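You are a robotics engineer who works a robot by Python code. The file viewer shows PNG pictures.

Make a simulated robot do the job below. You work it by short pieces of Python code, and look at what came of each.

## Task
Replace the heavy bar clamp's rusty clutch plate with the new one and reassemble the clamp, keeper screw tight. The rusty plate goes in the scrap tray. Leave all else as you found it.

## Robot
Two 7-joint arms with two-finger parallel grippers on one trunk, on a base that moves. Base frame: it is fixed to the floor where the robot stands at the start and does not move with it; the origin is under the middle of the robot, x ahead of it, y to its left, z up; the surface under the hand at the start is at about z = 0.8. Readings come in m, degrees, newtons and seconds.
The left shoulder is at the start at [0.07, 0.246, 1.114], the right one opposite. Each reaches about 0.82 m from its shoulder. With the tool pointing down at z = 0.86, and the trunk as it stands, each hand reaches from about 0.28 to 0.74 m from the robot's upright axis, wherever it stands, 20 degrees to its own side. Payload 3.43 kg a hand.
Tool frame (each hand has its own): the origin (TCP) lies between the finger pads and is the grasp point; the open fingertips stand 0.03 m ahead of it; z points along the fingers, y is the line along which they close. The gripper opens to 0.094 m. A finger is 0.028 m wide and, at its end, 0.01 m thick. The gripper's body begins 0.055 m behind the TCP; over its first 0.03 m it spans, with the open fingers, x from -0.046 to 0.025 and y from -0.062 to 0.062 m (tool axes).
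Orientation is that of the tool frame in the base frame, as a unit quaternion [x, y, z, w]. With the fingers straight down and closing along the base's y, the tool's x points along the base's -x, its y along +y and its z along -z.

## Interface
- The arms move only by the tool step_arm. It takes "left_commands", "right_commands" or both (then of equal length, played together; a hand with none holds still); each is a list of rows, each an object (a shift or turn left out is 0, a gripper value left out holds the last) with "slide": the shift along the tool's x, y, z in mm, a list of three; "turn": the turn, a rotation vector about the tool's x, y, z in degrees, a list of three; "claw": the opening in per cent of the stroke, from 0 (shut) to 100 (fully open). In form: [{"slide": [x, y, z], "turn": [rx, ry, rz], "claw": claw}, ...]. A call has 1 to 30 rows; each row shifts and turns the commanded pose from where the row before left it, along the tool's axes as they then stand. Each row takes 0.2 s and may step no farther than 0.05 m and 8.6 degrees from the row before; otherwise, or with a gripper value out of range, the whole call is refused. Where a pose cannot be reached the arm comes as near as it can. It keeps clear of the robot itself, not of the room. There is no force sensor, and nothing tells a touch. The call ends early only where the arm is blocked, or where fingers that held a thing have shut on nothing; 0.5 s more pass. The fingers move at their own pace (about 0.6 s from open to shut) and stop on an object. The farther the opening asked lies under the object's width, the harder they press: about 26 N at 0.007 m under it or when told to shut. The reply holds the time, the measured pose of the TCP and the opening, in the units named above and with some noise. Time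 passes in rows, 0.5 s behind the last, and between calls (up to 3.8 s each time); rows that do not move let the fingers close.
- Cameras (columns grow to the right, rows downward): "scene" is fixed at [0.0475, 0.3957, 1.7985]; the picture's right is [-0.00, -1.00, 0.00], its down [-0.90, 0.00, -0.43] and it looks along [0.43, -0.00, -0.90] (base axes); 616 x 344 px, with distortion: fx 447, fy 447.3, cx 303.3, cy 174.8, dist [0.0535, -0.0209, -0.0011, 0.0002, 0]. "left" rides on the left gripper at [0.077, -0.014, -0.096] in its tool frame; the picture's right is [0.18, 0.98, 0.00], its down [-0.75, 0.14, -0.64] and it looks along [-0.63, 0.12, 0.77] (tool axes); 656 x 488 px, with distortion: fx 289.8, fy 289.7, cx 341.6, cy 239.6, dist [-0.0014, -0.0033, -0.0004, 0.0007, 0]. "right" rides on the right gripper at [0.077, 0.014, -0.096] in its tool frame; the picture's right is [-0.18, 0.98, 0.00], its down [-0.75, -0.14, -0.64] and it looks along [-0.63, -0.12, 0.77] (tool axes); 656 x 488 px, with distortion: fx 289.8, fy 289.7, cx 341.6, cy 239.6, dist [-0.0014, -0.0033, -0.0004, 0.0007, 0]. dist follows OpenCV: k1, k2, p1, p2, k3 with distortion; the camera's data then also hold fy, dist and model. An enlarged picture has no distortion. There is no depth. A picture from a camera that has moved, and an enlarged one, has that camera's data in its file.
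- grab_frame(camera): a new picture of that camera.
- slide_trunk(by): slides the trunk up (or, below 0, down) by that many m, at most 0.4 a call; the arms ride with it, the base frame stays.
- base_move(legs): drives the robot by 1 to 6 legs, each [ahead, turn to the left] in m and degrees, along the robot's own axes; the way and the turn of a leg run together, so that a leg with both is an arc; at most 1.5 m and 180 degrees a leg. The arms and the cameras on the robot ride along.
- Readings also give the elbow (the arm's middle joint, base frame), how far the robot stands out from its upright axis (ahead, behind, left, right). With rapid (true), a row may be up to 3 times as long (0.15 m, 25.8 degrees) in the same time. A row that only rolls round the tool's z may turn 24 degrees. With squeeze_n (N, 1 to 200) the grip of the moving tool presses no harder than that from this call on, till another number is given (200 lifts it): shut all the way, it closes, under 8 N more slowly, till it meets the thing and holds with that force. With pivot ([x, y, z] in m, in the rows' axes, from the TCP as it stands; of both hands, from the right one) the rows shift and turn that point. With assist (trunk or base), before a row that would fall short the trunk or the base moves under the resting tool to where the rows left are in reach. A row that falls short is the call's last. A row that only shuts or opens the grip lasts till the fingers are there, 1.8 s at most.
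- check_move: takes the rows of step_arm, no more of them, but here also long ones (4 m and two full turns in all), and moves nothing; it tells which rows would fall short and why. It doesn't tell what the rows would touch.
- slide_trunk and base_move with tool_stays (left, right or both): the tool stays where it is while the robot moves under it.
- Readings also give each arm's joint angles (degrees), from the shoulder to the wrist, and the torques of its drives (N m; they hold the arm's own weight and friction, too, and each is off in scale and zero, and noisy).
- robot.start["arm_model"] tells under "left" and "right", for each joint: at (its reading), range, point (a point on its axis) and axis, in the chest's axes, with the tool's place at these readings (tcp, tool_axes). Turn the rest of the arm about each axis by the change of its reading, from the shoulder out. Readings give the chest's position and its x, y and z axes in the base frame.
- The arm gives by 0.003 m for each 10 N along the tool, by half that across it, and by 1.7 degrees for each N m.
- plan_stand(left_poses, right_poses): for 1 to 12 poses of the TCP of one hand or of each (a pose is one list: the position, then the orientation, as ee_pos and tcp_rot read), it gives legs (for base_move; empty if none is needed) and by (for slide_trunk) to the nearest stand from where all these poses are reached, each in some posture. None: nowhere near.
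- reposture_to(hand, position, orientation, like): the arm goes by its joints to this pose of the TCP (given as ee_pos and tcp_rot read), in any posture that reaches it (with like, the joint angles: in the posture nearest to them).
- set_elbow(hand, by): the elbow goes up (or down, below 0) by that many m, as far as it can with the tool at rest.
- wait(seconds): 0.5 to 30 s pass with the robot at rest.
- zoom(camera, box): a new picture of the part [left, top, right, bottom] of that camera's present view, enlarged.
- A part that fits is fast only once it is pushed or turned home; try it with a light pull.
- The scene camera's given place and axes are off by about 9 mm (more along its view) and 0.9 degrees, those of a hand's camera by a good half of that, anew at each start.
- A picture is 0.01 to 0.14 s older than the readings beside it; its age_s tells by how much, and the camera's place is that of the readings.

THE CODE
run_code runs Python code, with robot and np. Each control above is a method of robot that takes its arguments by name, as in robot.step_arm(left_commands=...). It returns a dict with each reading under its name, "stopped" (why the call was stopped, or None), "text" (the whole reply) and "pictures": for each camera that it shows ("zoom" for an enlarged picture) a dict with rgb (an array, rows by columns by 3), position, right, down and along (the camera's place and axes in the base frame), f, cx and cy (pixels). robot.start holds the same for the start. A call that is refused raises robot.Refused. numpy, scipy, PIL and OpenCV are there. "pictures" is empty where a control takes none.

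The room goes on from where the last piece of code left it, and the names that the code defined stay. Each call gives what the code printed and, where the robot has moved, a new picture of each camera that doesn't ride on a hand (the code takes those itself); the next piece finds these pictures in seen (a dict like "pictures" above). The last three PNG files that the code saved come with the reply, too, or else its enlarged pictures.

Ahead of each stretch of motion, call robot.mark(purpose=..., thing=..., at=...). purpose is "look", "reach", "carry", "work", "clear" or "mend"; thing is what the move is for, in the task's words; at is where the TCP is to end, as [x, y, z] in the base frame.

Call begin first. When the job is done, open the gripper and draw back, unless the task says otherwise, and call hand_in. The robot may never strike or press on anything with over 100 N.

Request:
begin()

```text
The code runs in /workdir/runs/start0.
t: 0.0
left_ee_pos: [0.3443, 0.436, 1.0566]
left_tcp_rot: [-0.002, 1.0, 0.0, -0.001]
left_opening: 0.0943
left_joint angles: [169.6, -11.2, -42.0, 121.6, 37.0, -69.6, -31.1]
left_joint torques: [7.74, -3.08, -1.85, -6.35, -0.07, 0.05, -0.01]
left_elbow: [0.142, 0.2105, 1.3901]
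right_ee_pos: [0.489, 0.0013, 1.1312]
right_tcp_rot: [0.0, 1.0, 0.0, 0.0]
right_opening: 0.0938
right_joint angles: [152.6, -5.8, 37.0, 76.0, 16.2, -94.2, 66.4]
right_joint torques: [13.16, 6.32, 1.75, -7.6, -0.11, 0.06, -0.1]
right_elbow: [0.2212, -0.1985, 1.3566]
trunk travel left (down, up): [-0.694, 0.146]
robot x, y, heading: [0.0001, -0.0007, -0.2]
stands out: [0.547, 0.272, 0.498, 0.309]
chest position: [-0.0003, 0.0001, 1.1134]
chest axes: [[1.0, 0.0, -0.0001], [0.0, 1.0, -0.0001], [0.0001, 0.0001, 1.0]]
at 0 s; pictures: scene
```

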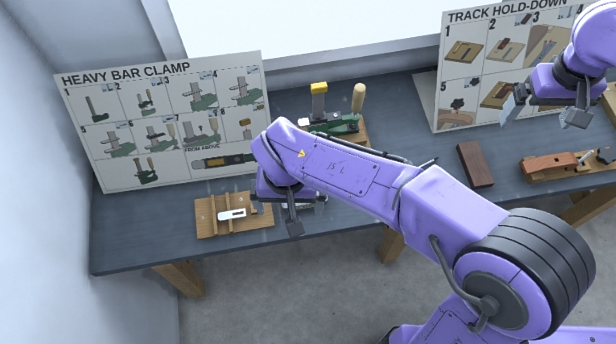

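```python
from PIL import Image
import cv2
def save(p,name):
    Image.fromarray(p['rgb']).save(name)
z=robot.zoom(camera="scene",box=[50,45,275,200]); save(z['pictures']['zoom'],'a.png')
print({k:(v if k!='rgb' else v.shape) for k,v in z['pictures']['zoom'].items()})
z=robot.zoom(camera="scene",box=[280,70,390,160]); save(z['pictures']['zoom'],'b.png')
z=robot.grab_frame(camera="left"); save(z['pictures']['left'],'c.png')
print(z['text'])
print(robot.start['arm_model'])
```

```text
{'position': array([0.0475, 0.3957, 1.7985]), 'right': array([-0.0016, -1.    ,  0.    ]), 'down': array([-0.9047,  0.0014, -0.4261]), 'along': array([ 4.261e-01, -7.000e-04, -9.047e-01]), 'f': 1004.8, 'cx': 620.3, 'cy': 289.9, 'age_s': 0.039, 'rgb': (346, 616, 3)}
taken
{'left': {'at': [169.6, -11.2, -42.04, 121.58, 37.0, -69.65, -31.11], 'range': [[-66.0, 170.0], [-23.0, 147.0], [-147.0, 147.0], [2.0, 144.0], [-164.0, 164.0], [-164.0, 164.0], [-172.0, 172.0]], 'point': [[0.0699, 0.1769, 0.0001], [0.0699, 0.2461, 0.0001], [0.0852, 0.2293, 0.0839], [0.1435, 0.2094, 0.2793], [0.2185, 0.2855, 0.2489], [0.3435, 0.4359, 0.1328], [0.3435, 0.4359, 0.0778]], 'axis': [[0.0, -1.0, -0.0001], [-0.9836, 0.0, 0.1804], [-0.177, 0.1943, -0.9649], [-0.6326, 0.7286, 0.2627], [-0.5497, -0.6613, 0.5105], [0.4469, -0.7416, 0.5003], [-0.0006, -0.0003, 1.0]], 'slides': [False, False, False, False, False, False, False], 'tcp': [0.3436, 0.4359, -0.0572], 'tool_axes': [[-1.0, 0.0003, -0.0006], [0.0003, 1.0, 0.0003], [0.0006, 0.0003, -1.0]]}, 'right': {'at': [152.64, -5.82, 36.98, 76.02, 16.22, -94.15, 66.37], 'range': [[-66.0, 170.0], [-23.0, 147.0], [-147.0, 147.0], [2.0, 144.0], [-164.0, 164.0], [-164.0, 164.0], [-172.0, 172.0]], 'point': [[0.0699, -0.1772, 0.0001], [0.0699, -0.2464, 0.0], [0.1096, -0.2376, 0.0768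], [0.2224, -0.1993, 0.2434], [0.3133, -0.1359, 0.251], [0.4888, 0.0017, 0.2066], [0.4889, 0.0017, 0.1516]], 'axis': [[0.0, -1.0, -0.0001], [0.8882, 0.0001, -0.4594], [0.4571, 0.1013, 0.8837], [-0.5715, 0.7947, 0.2045], [0.7718, 0.6052, -0.1952], [0.7937, -0.3469, -0.4997], [0.0007, 0.0003, -1.0]], 'slides': [False, False, False, False, False, False, False], 'tcp': [0.489, 0.0018, 0.0166], 'tool_axes': [[-1.0, 0.0, -0.0007], [0.0, 1.0, 0.0003], [0.0007, 0.0003, -1.0]]}}
at 0 s; pictures: a.png, b.png, c.png
```

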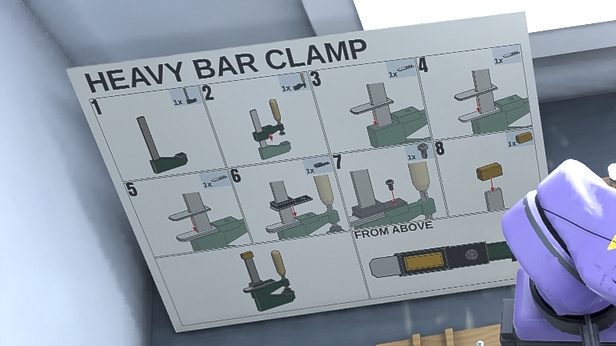

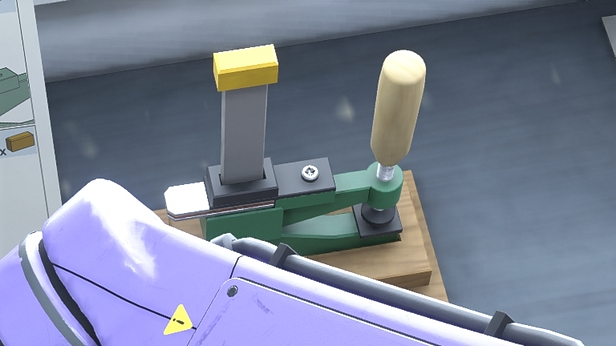

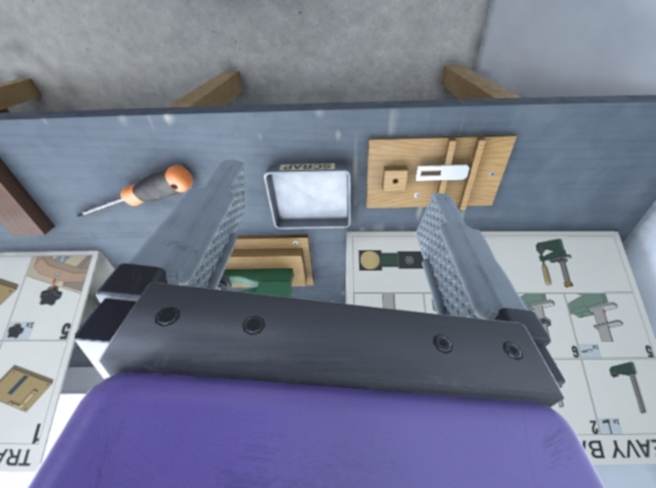

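```python
def Z(cam,box,name):
    z=robot.zoom(camera=cam,box=box); p=z['pictures']['zoom']; save(p,name); return p
def up(name,k=2):
    im=Image.open(name); im.resize((im.width*k,im.height*k),Image.LANCZOS).save(name)
Z("scene",[155,65,265,127],'a.png');up('a.png')
Z("scene",[115,100,225,162],'b.png');up('b.png')
Z("scene",[175,125,270,180],'c.png');up('c.png')
```

```text
at 0 s; pictures: a.png, b.png, c.png
```

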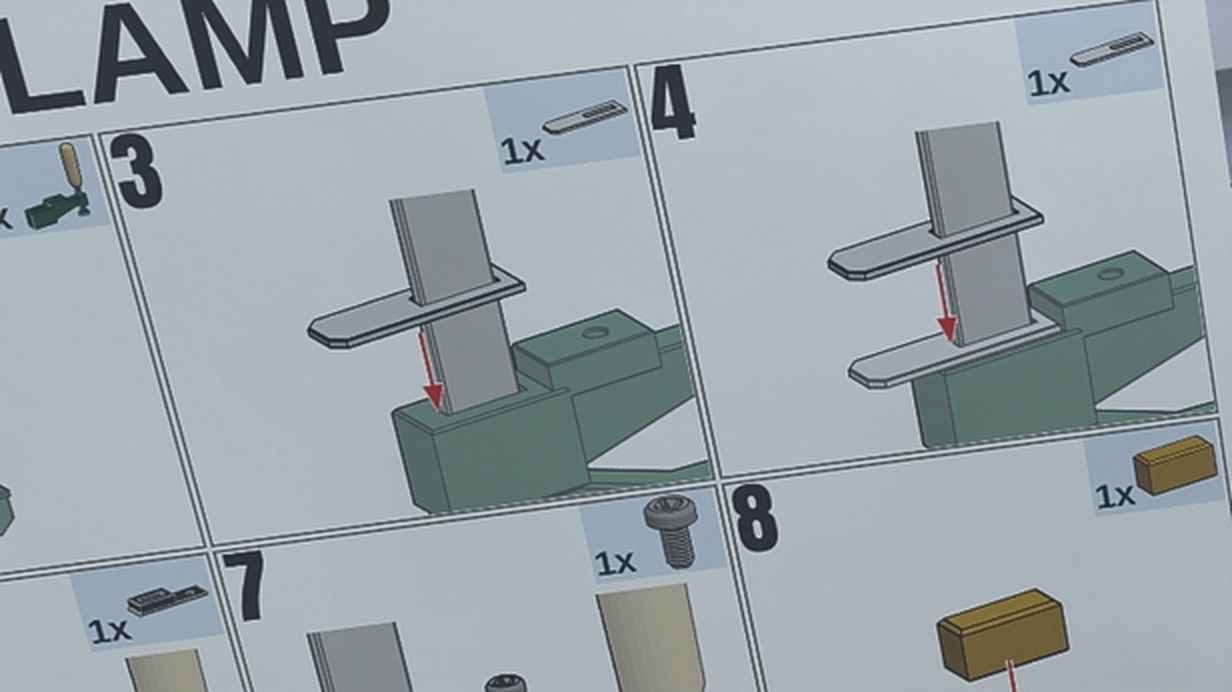

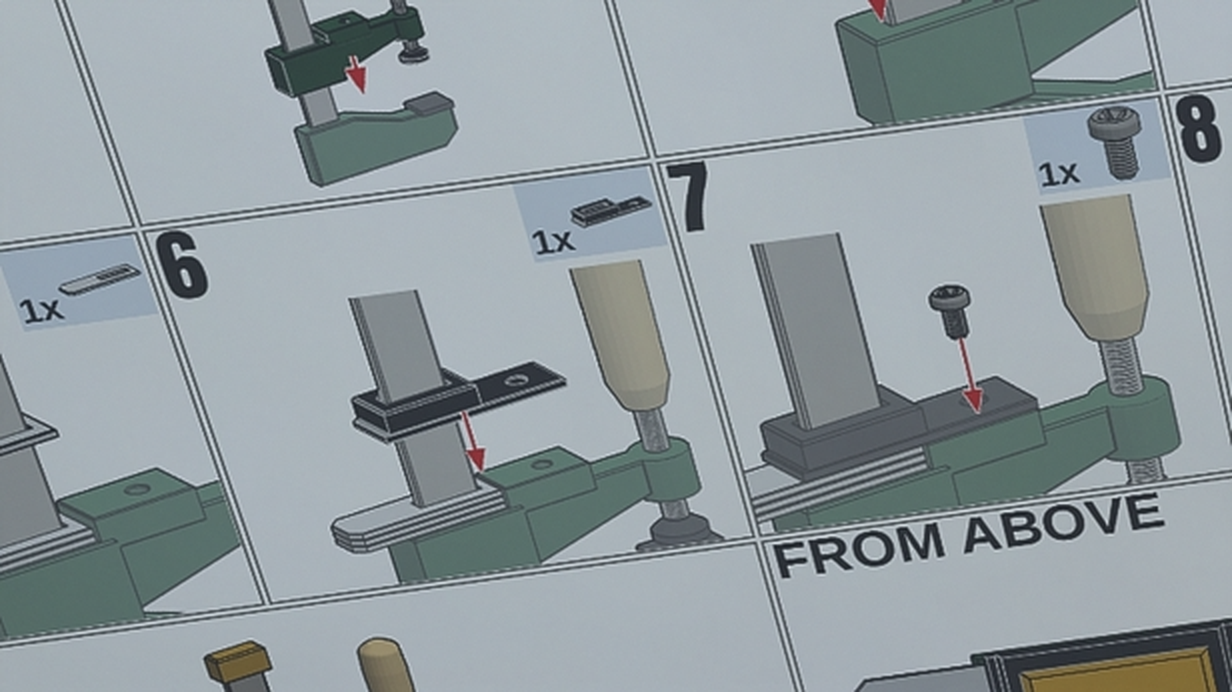

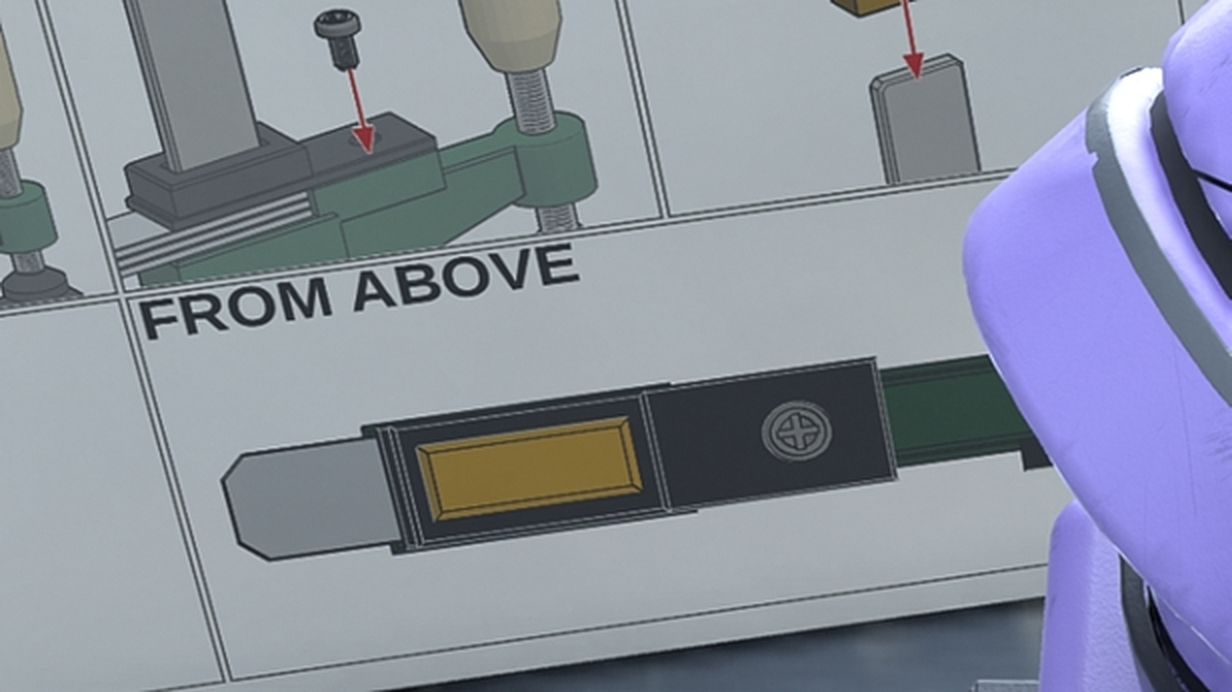

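```python
pclamp=Z("scene",[285,76,385,146],'a.png');up('a.png')
pstand=Z("scene",[185,185,285,245],'b.png');up('b.png')
z=robot.grab_frame(camera="right"); pr0=z['pictures']['right']; save(pr0,'c.png'); up('c.png')
pl0=robot.grab_frame(camera="left")['pictures']['left']
ps0=robot.grab_frame(camera="scene")['pictures']['scene']
for p in (pl0,pr0,ps0): print({k:(v if k!='rgb' else v.shape) for k,v in p.items()})
```

```text
{'position': array([0.2678, 0.4221, 1.1519]), 'right': array([-0.1828,  0.9832, -0.0012]), 'down': array([0.7547, 0.141 , 0.6407]), 'along': array([ 0.6301,  0.1163, -0.7677]), 'f': 289.8, 'cx': 341.6, 'cy': 239.6, 'fy': 289.7, 'dist': array([-0.0014, -0.0033, -0.0004,  0.0007,  0.    ]), 'model': 'radial', 'age_s': 0.042, 'rgb': (488, 656, 3)}
{'position': array([0.4119, 0.0162, 1.2264]), 'right': array([0.1842, 0.9829, 0.0017]), 'down': array([ 0.7534, -0.1422,  0.6419]), 'along': array([ 0.6312, -0.1169, -0.7667]), 'f': 289.8, 'cx': 341.6, 'cy': 239.6, 'fy': 289.7, 'dist': array([-0.0014, -0.0033, -0.0004,  0.0007,  0.    ]), 'model': 'radial', 'age_s': 0.024, 'rgb': (488, 656, 3)}
{'position': array([0.0475, 0.3957, 1.7985]), 'right': array([-0.0016, -1.    ,  0.    ]), 'down': array([-0.9047,  0.0014, -0.4261]), 'along': array([ 4.261e-01, -7.000e-04, -9.047e-01]), 'f': 447.0, 'cx': 303.3, 'cy': 174.8, 'fy': 447.3, 'dist': array([ 0.0535, -0.0209, -0.0011,  0.0002,  0.    ]), 'model': 'radial', 'age_s': 0.039, 'rgb': (344, 616, 3)}
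at 0 s; pictures: a.png, b.png, c.png
```

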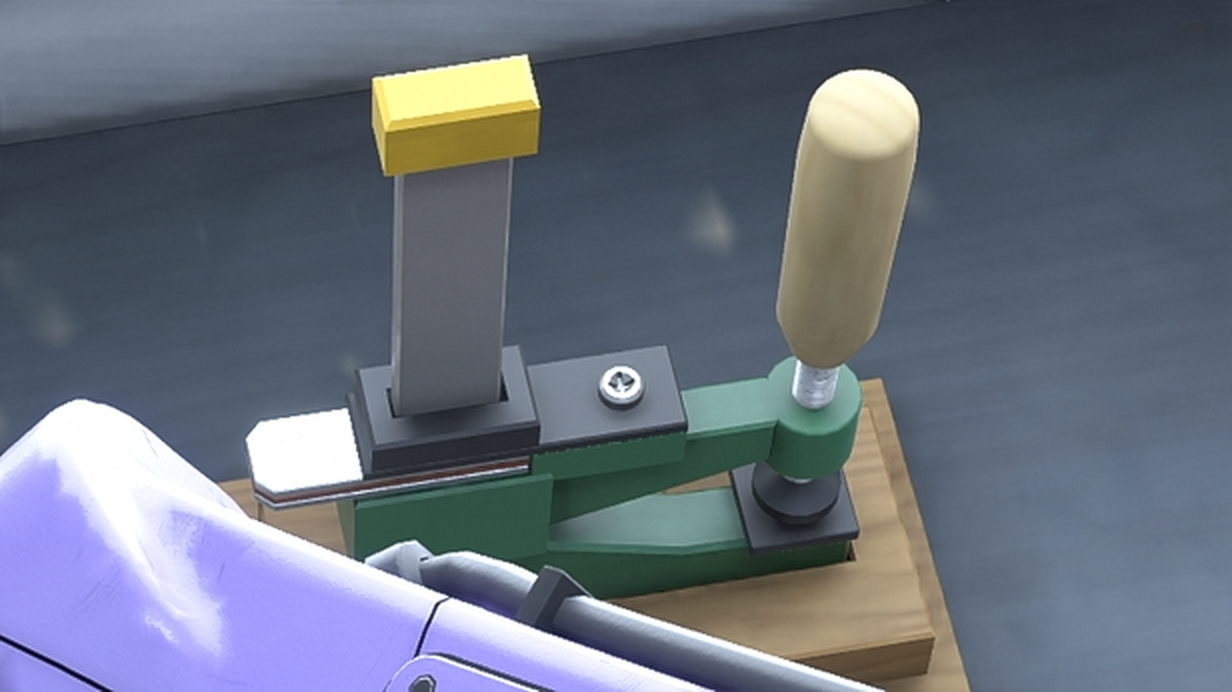

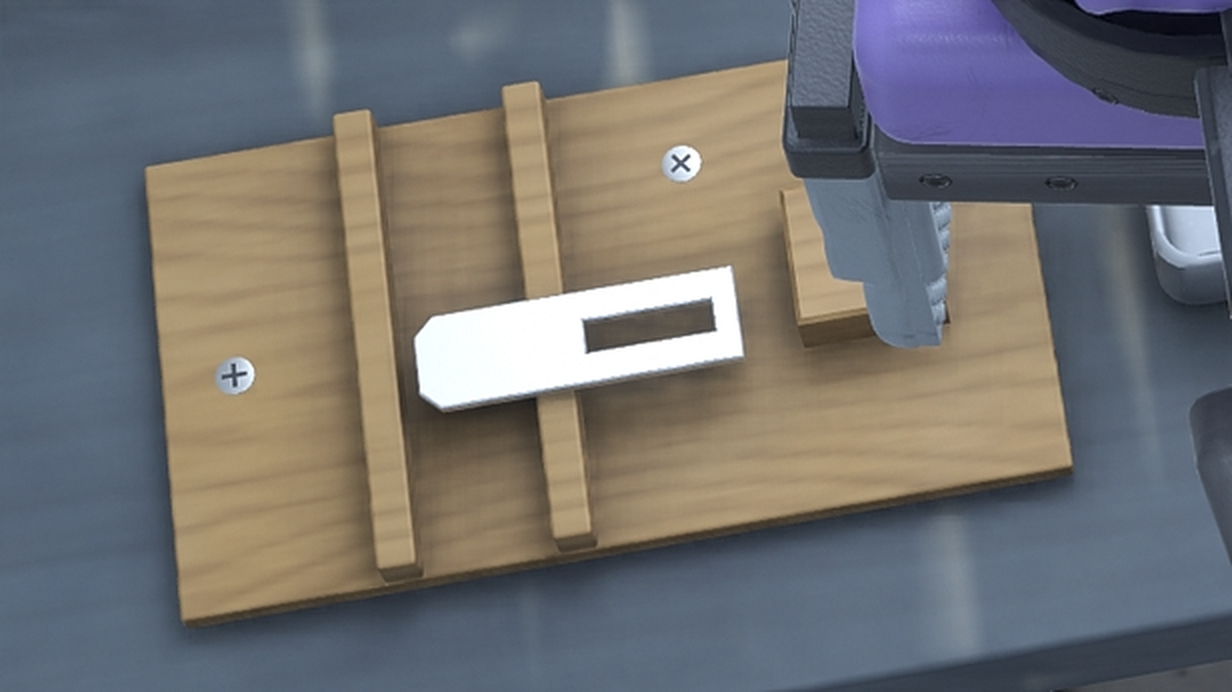

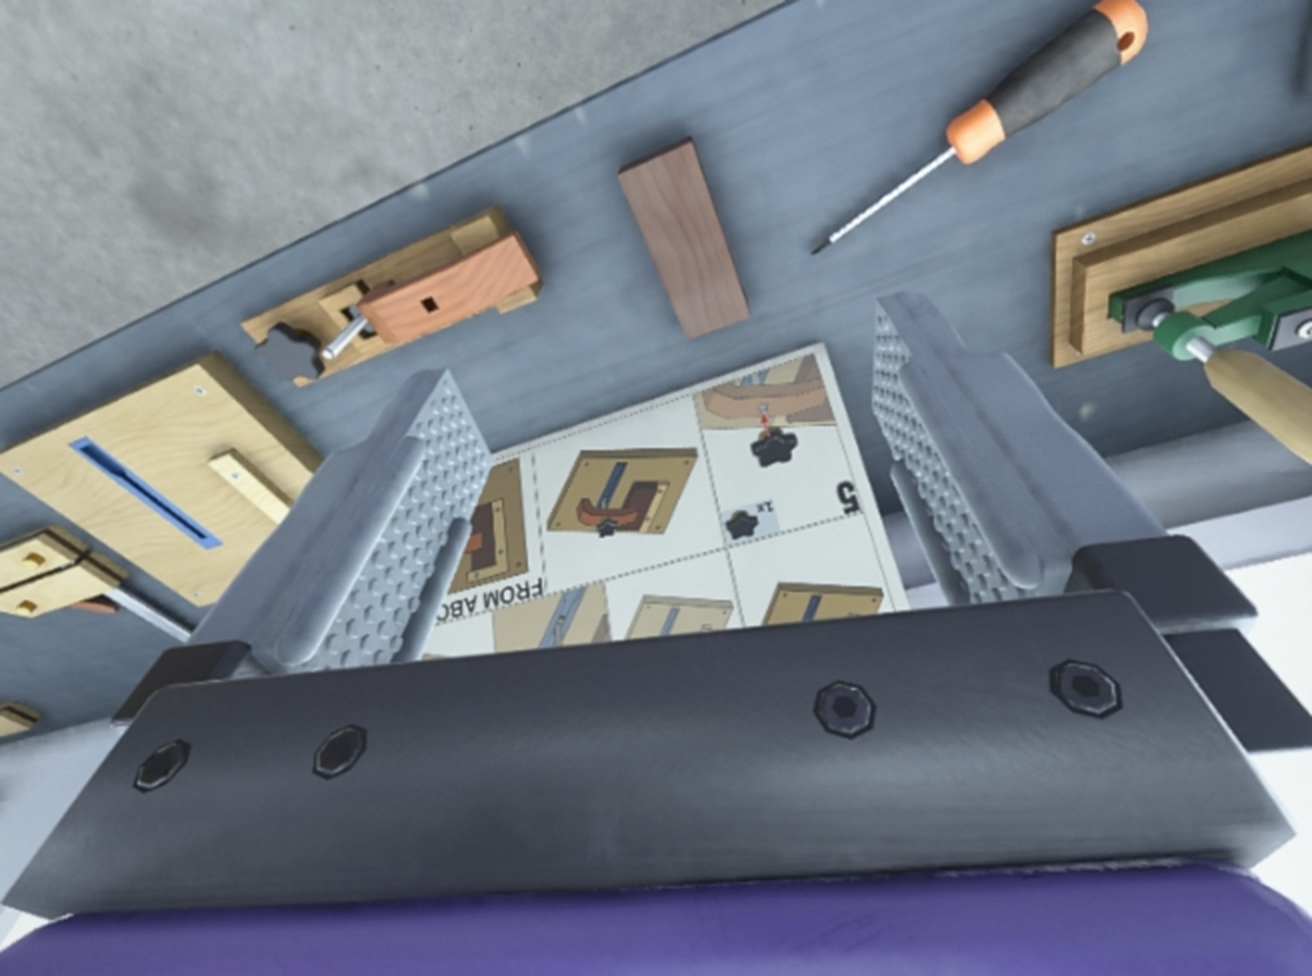

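```python
pL_sd=Z("left",[65,135,215,247],'a.png');up('a.png')
pL_stand=Z("left",[360,110,525,233],'b.png');up('b.png')
pL_tray=Z("left",[210,150,410,299],'c.png');up('c.png')
for p in (pL_sd,pL_stand,pL_tray): print({k:(v if k!='rgb' else v.shape) for k,v in p.items()})
```

```text
{'position': array([0.2678, 0.4221, 1.1519]), 'right': array([-0.1828,  0.9832, -0.0012]), 'down': array([0.7547, 0.141 , 0.6407]), 'along': array([ 0.6301,  0.1163, -0.7677]), 'f': 1251.9, 'cx': 1203.4, 'cy': 455.2, 'age_s': 0.042, 'rgb': (489, 656, 3)}
{'position': array([0.2678, 0.4221, 1.1519]), 'right': array([-0.1828,  0.9832, -0.0012]), 'down': array([0.7547, 0.141 , 0.6407]), 'along': array([ 0.6301,  0.1163, -0.7677]), 'f': 1150.7, 'cx': -72.8, 'cy': 514.7, 'age_s': 0.042, 'rgb': (489, 656, 3)}
{'position': array([0.2678, 0.4221, 1.1519]), 'right': array([-0.1828,  0.9832, -0.0012]), 'down': array([0.7547, 0.141 , 0.6407]), 'along': array([ 0.6301,  0.1163, -0.7677]), 'f': 949.0, 'cx': 431.8, 'cy': 293.7, 'age_s': 0.042, 'rgb': (489, 656, 3)}
at 0 s; pictures: a.png, b.png, c.png
```

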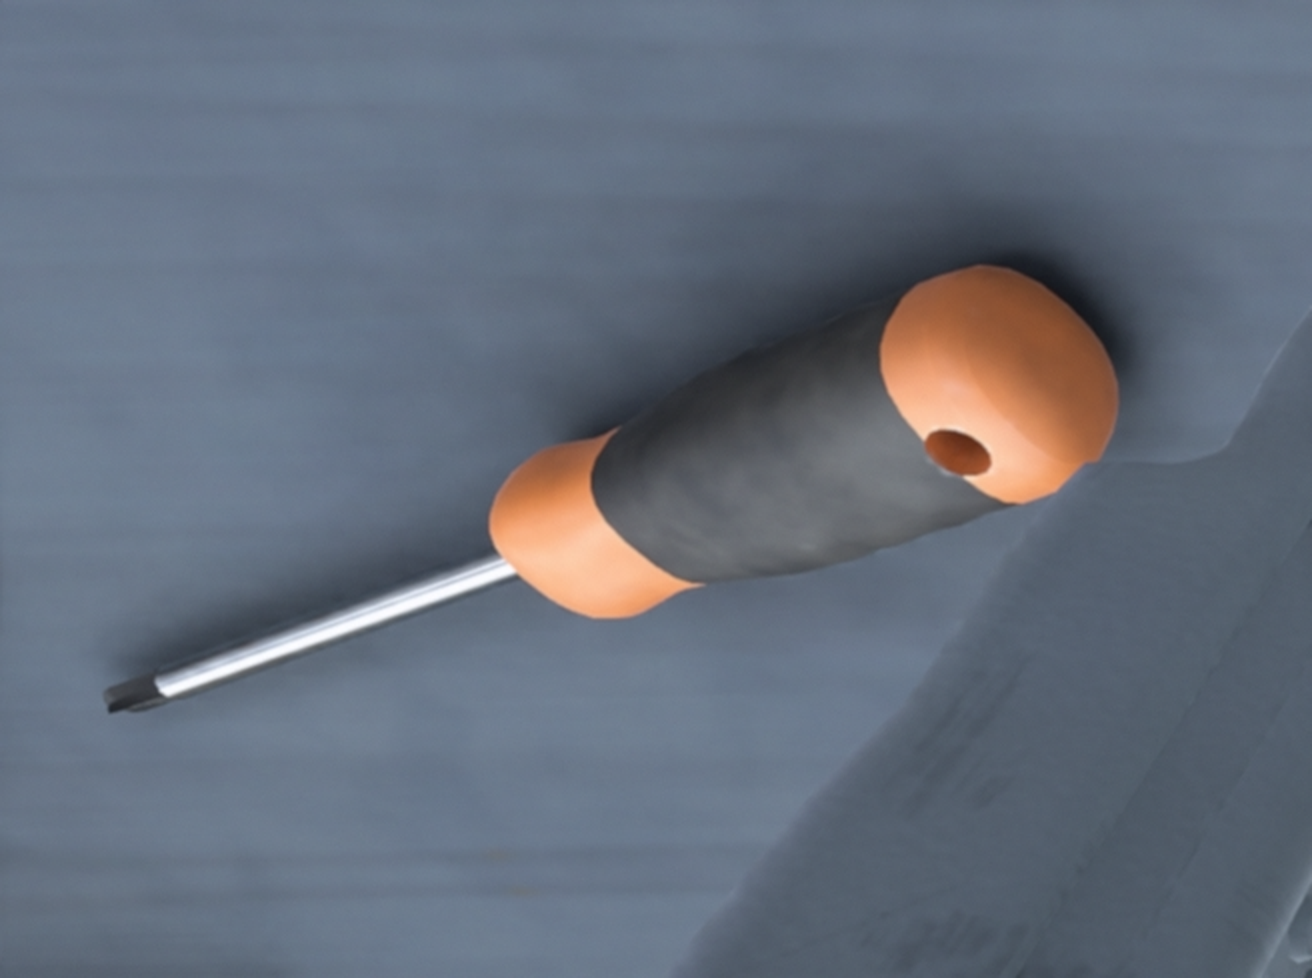

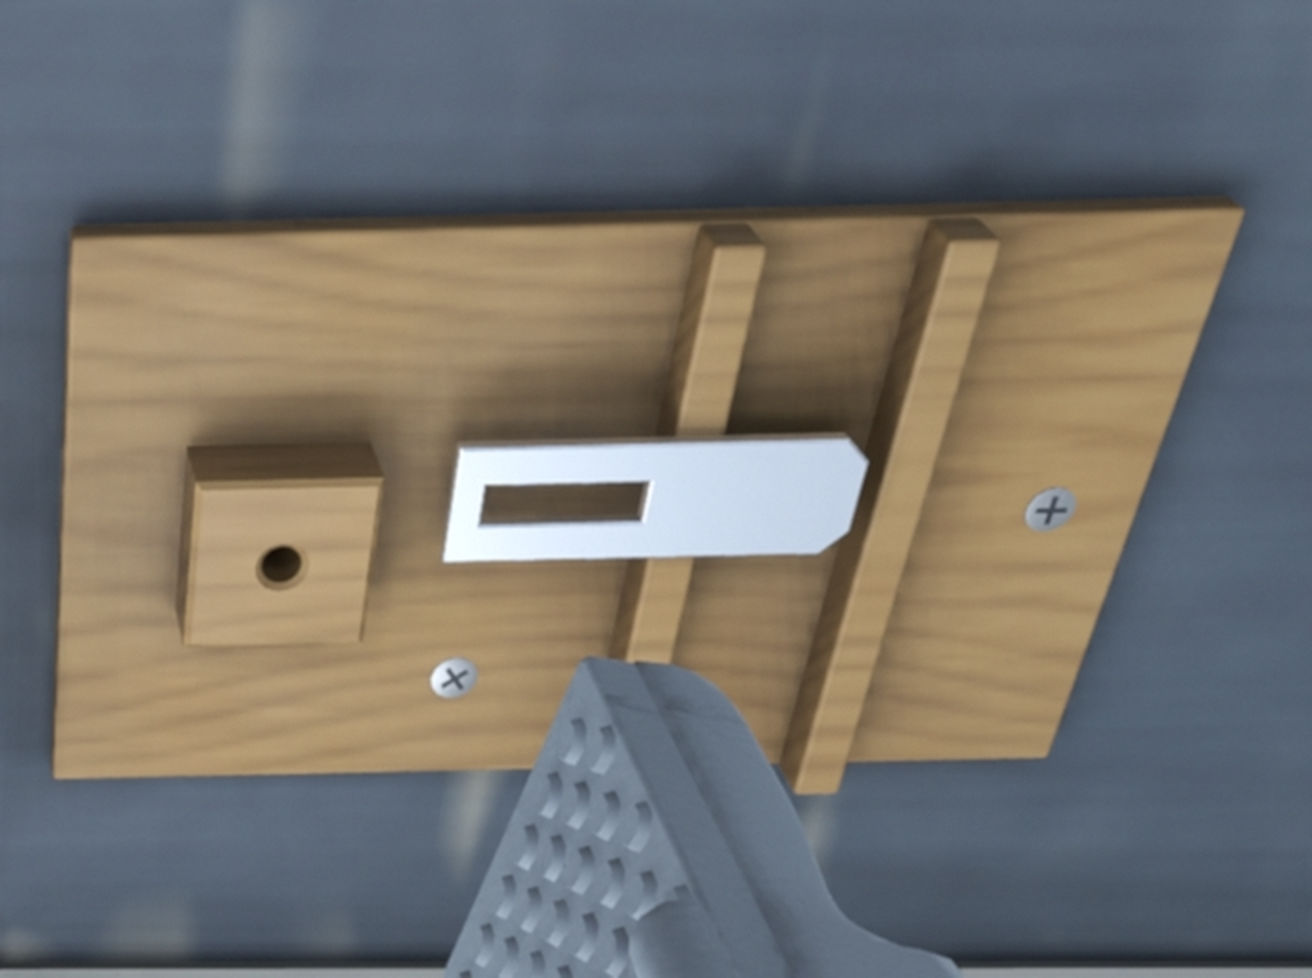

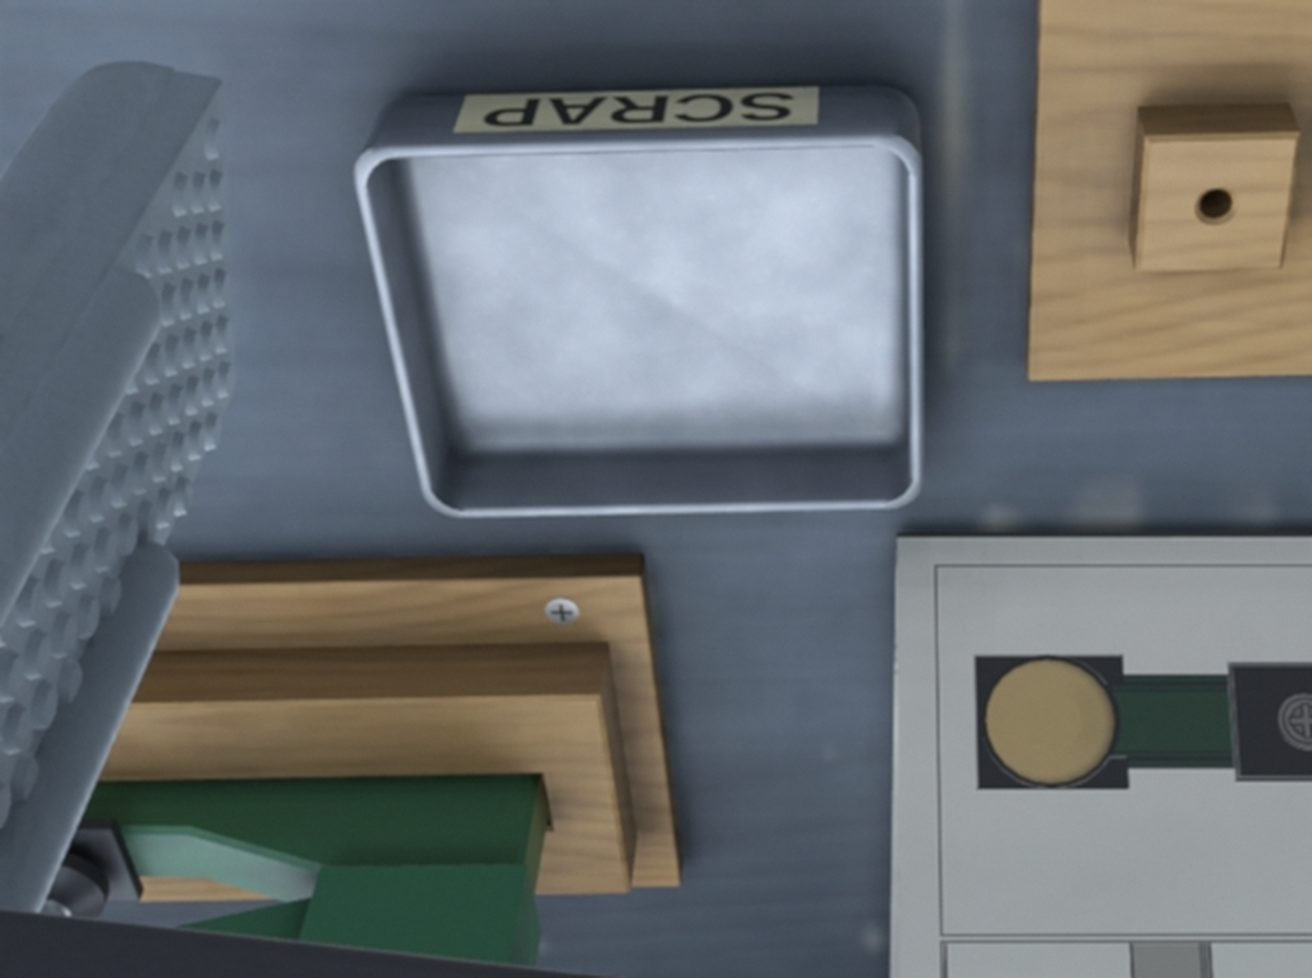

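```python
pR_sd=Z("right",[395,0,585,141],'a.png');up('a.png')
pR_tip=Z("right",[380,90,460,150],'b.png');up('b.png')
pR_cl=Z("right",[476,100,656,234],'c.png');up('c.png')
for p in (pR_sd,pR_tip,pR_cl): print({k:(v if k!='rgb' else v.shape) for k,v in p.items()})
```

```text
{'position': array([0.4119, 0.0162, 1.2264]), 'right': array([0.1842, 0.9829, 0.0017]), 'down': array([ 0.7534, -0.1422,  0.6419]), 'along': array([ 0.6312, -0.1169, -0.7667]), 'f': 993.3, 'cx': -183.0, 'cy': 826.5, 'age_s': 0.024, 'rgb': (489, 656, 3)}
{'position': array([0.4119, 0.0162, 1.2264]), 'right': array([0.1842, 0.9829, 0.0017]), 'down': array([ 0.7534, -0.1422,  0.6419]), 'along': array([ 0.6312, -0.1169, -0.7667]), 'f': 2360.9, 'cx': -310.3, 'cy': 1218.7, 'age_s': 0.024, 'rgb': (489, 656, 3)}
{'position': array([0.4119, 0.0162, 1.2264]), 'right': array([0.1842, 0.9829, 0.0017]), 'down': array([ 0.7534, -0.1422,  0.6419]), 'along': array([ 0.6312, -0.1169, -0.7667]), 'f': 1045.2, 'cx': -484.5, 'cy': 507.5, 'age_s': 0.024, 'rgb': (489, 656, 3)}
at 0 s; pictures: a.png, b.png, c.png
```

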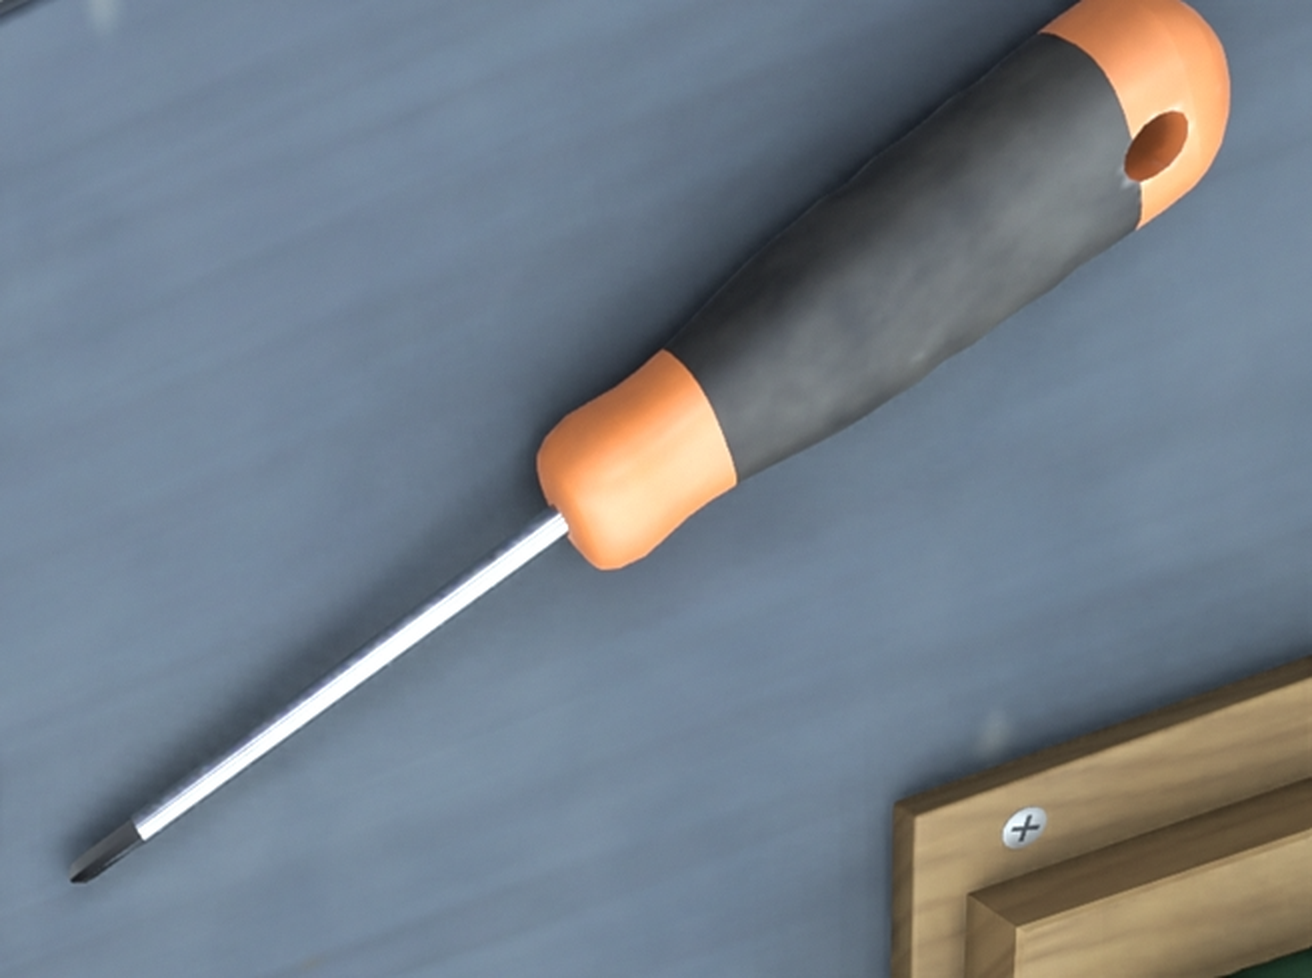

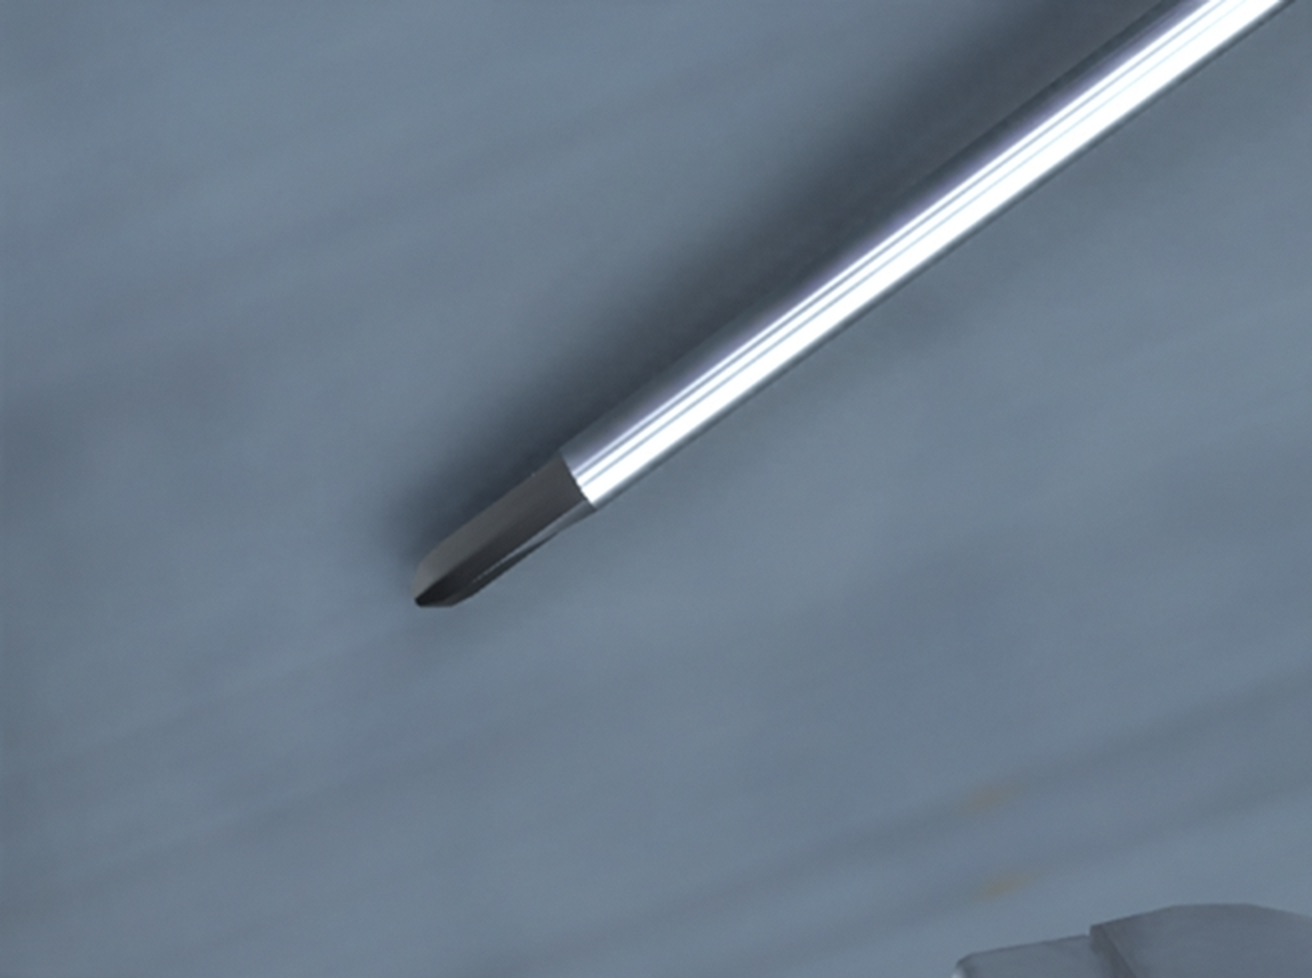

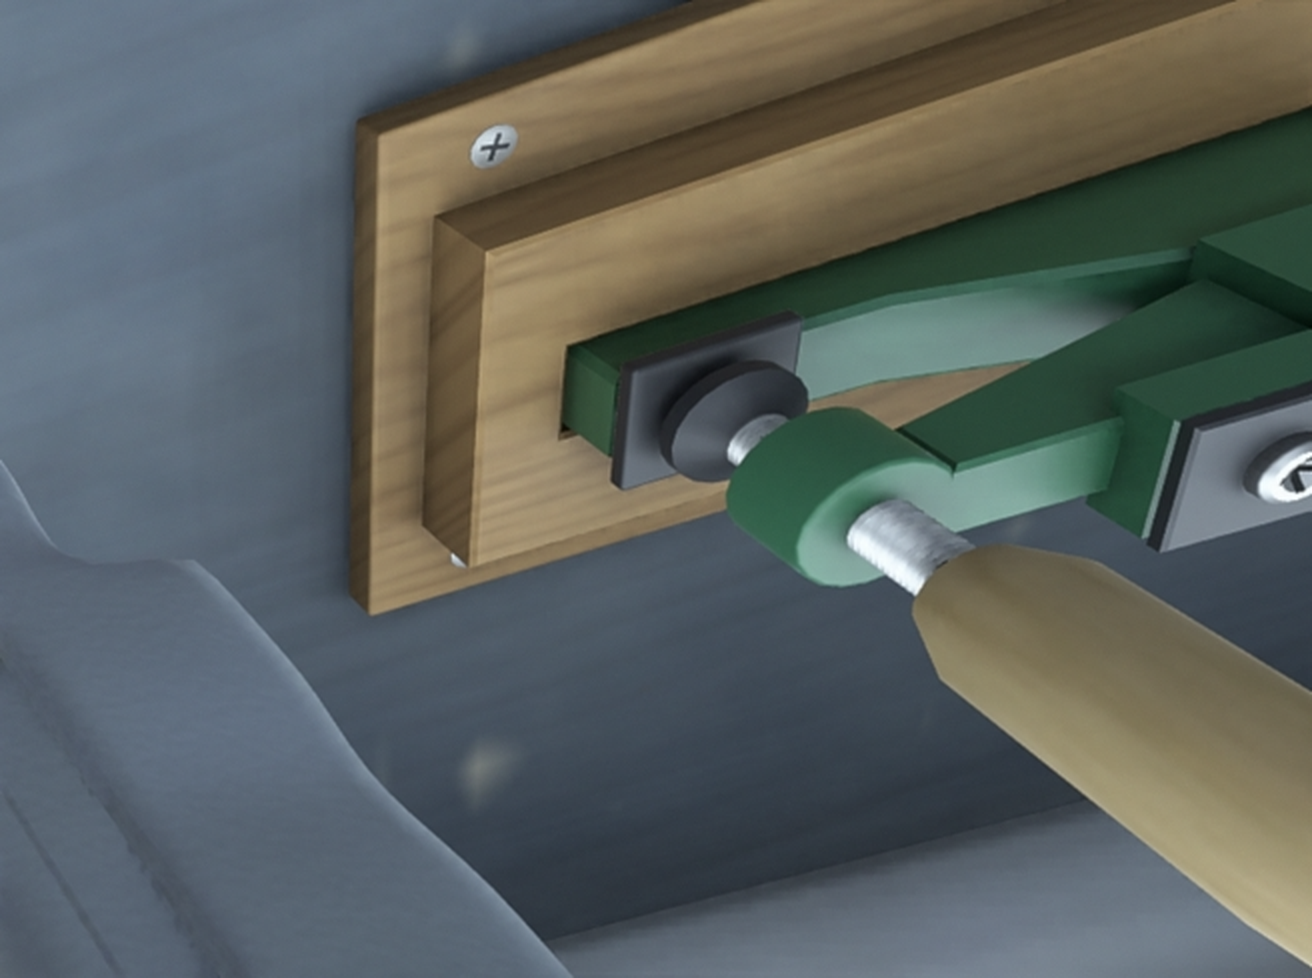

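```python
from scipy.spatial.transform import Rotation as Rot, Slerp
np.set_printoptions(precision=4,suppress=True,linewidth=150)
def ray(p,u,v,k=2):
    u=(u+0.5)/k-0.5; v=(v+0.5)/k-0.5
    if 'dist' in p:
        K=np.array([[p['f'],0,p['cx']],[0,p['fy'],p['cy']],[0,0,1]])
        x,y=cv2.undistortPoints(np.array([[[u,v]]],float),K,p['dist'])[0,0]
    else:
        x=(u-p['cx'])/p['f']; y=(v-p['cy'])/p['f']
    d=p['along']+x*p['right']+y*p['down']
    return np.array(p['position']),d/np.linalg.norm(d)
def tri(*rays):
    A=np.zeros((3,3));b=np.zeros(3)
    for o,d in rays:
        M=np.eye(3)-np.outer(d,d);A+=M;b+=M@o
    X=np.linalg.solve(A,b)
    return X,np.array([np.linalg.norm(np.cross(X-o,d))*1000 for o,d in rays])
def onz(r,z):
    o,d=r; return o+d*(z-o[2])/d[2]
print('tip',tri(ray(pL_sd,108,712),ray(pR_tip,418,604)))
print('shaft/tip joint',tri(ray(pL_sd,160,685),ray(pR_tip,580,481)))
print('hole',tri(ray(pL_sd,957,451),ray(pR_sd,1156,146)))
print('shaft base',tri(ray(pL_sd,530,556),ray(pR_sd,562,520)))
print('stand screw1',tri(ray(pL_stand,1050,509),ray(pstand,235,375)))
print('stand screw2',tri(ray(pL_stand,454,678),ray(pstand,681,162)))
print('plate c1',tri(ray(pL_stand,444,561),ray(pstand,732,266)))
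print('plate c2',tri(ray(pL_stand,461,448),ray(pstand,744,356)))
print('plate c3',tri(ray(pL_stand,848,437),ray(pstand,443,408)))
print('plate c4',tri(ray(pL_stand,818,553),ray(pstand,432,317)))
print('board c',tri(ray(pL_stand,1244,208),ray(pstand,181,620)))
print('board c',tri(ray(pL_stand,1048,757),ray(pstand,146,168)))
print('board c',tri(ray(pL_stand,73,239),ray(pstand,1072,465)))
print('rail2 near',tri(ray(pL_stand,972,240),ray(pstand,396,567)))
print('rail2 far',tri(ray(pL_stand,816,793),ray(pstand,351,113)))
print('rail1 near',tri(ray(pL_stand,740,246),ray(pstand,572,536)))
print('keeper corner far',tri(ray(pR_cl,1161,551),ray(pclamp,667,346)))
print('keeper corner near',tri(ray(pR_cl,1196,430),ray(pclamp,686,424)))
print('pad corner near right',tri(ray(pR_cl,631,372),ray(pclamp,858,532)))
print('pad corner near left',tri(ray(pR_cl,801,317),ray(pclamp,751,549)))
print('base board far right',tri(ray(pR_cl,370,614),ray(pclamp,882,379)))
print('block near right',tri(ray(pR_cl,487,252),ray(pclamp,934,637)))
print('screw',tri(ray(pR_cl,1305,472),ray(pclamp,621,383)))
```

```text
tip (array([0.5749, 0.0829, 0.8045]), array([5.5969, 5.5969]))
shaft/tip joint (array([0.5653, 0.0964, 0.8074]), array([5.0628, 5.0628]))
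hole (array([0.4775, 0.2502, 0.8357]), array([3.409, 3.409]))
shaft base (array([0.5201, 0.1715, 0.8173]), array([4.6651, 4.6651]))
stand screw1 (array([0.3916, 0.624 , 0.842 ]), array([0.1558, 0.1558]))
stand screw2 (array([0.4238, 0.5365, 0.8674]), array([2.5258, 2.5258]))
plate c1 (array([0.3963, 0.5223, 0.8858]), array([1.2735, 1.2735]))
plate c2 (array([0.3786, 0.5183, 0.8885]), array([0.0188, 0.0188]))
plate c3 (array([0.3783, 0.5789, 0.8617]), array([0.3836, 0.3836]))
plate c4 (array([0.3959, 0.5824, 0.8623]), array([0.3441, 0.3441]))
board c (array([0.3461, 0.6319, 0.8338]), array([1.4613, 1.4613]))
board c (array([0.4339, 0.6464, 0.841 ]), array([1.8245, 1.8245]))
board c (array([0.3273, 0.4501, 0.9811]), array([1.5482, 1.5482]))
rail2 near (array([0.3519, 0.5878, 0.8505]), array([1.9368, 1.9368]))
rail2 far (array([0.4392, 0.6036, 0.8558]), array([2.2648, 2.2648]))
rail1 near (array([0.3544, 0.5526, 0.8625]), array([2.1595, 2.1595]))
keeper corner far (array([0.619 , 0.3104, 0.9336]), array([2.5273, 2.5273]))
keeper corner near (array([0.5984, 0.3069, 0.9331]), array([2.7166, 2.7166]))
pad corner near right (array([0.6038, 0.261 , 0.8773]), array([3.4155, 3.4155]))
pad corner near left (array([0.5993, 0.287 , 0.8767]), array([3.2549, 3.2549]))
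base board far right (array([0.6682, 0.2474, 0.8443]), array([2.9609, 2.9609]))
block near right (array([0.5852, 0.2418, 0.8598]), array([3.8458, 3.8458]))
screw (array([0.6063, 0.3217, 0.9373]), array([2.3487, 2.3487]))
at 0 s; pictures: none, as the robot has not moved
```

```python
pS_rh=Z("scene",[490,55,616,135],'a.png');up('a.png')
pS_lh=Z("scene",[225,165,355,245],'b.png');up('b.png')
pS_stack=Z("scene",[294,108,348,138],'c.png');up('c.png')
print(pclamp['f'],pS_stack['f'])
```

```text
2221.3 5100.8
at 0 s; pictures: a.png, b.png, c.png
```

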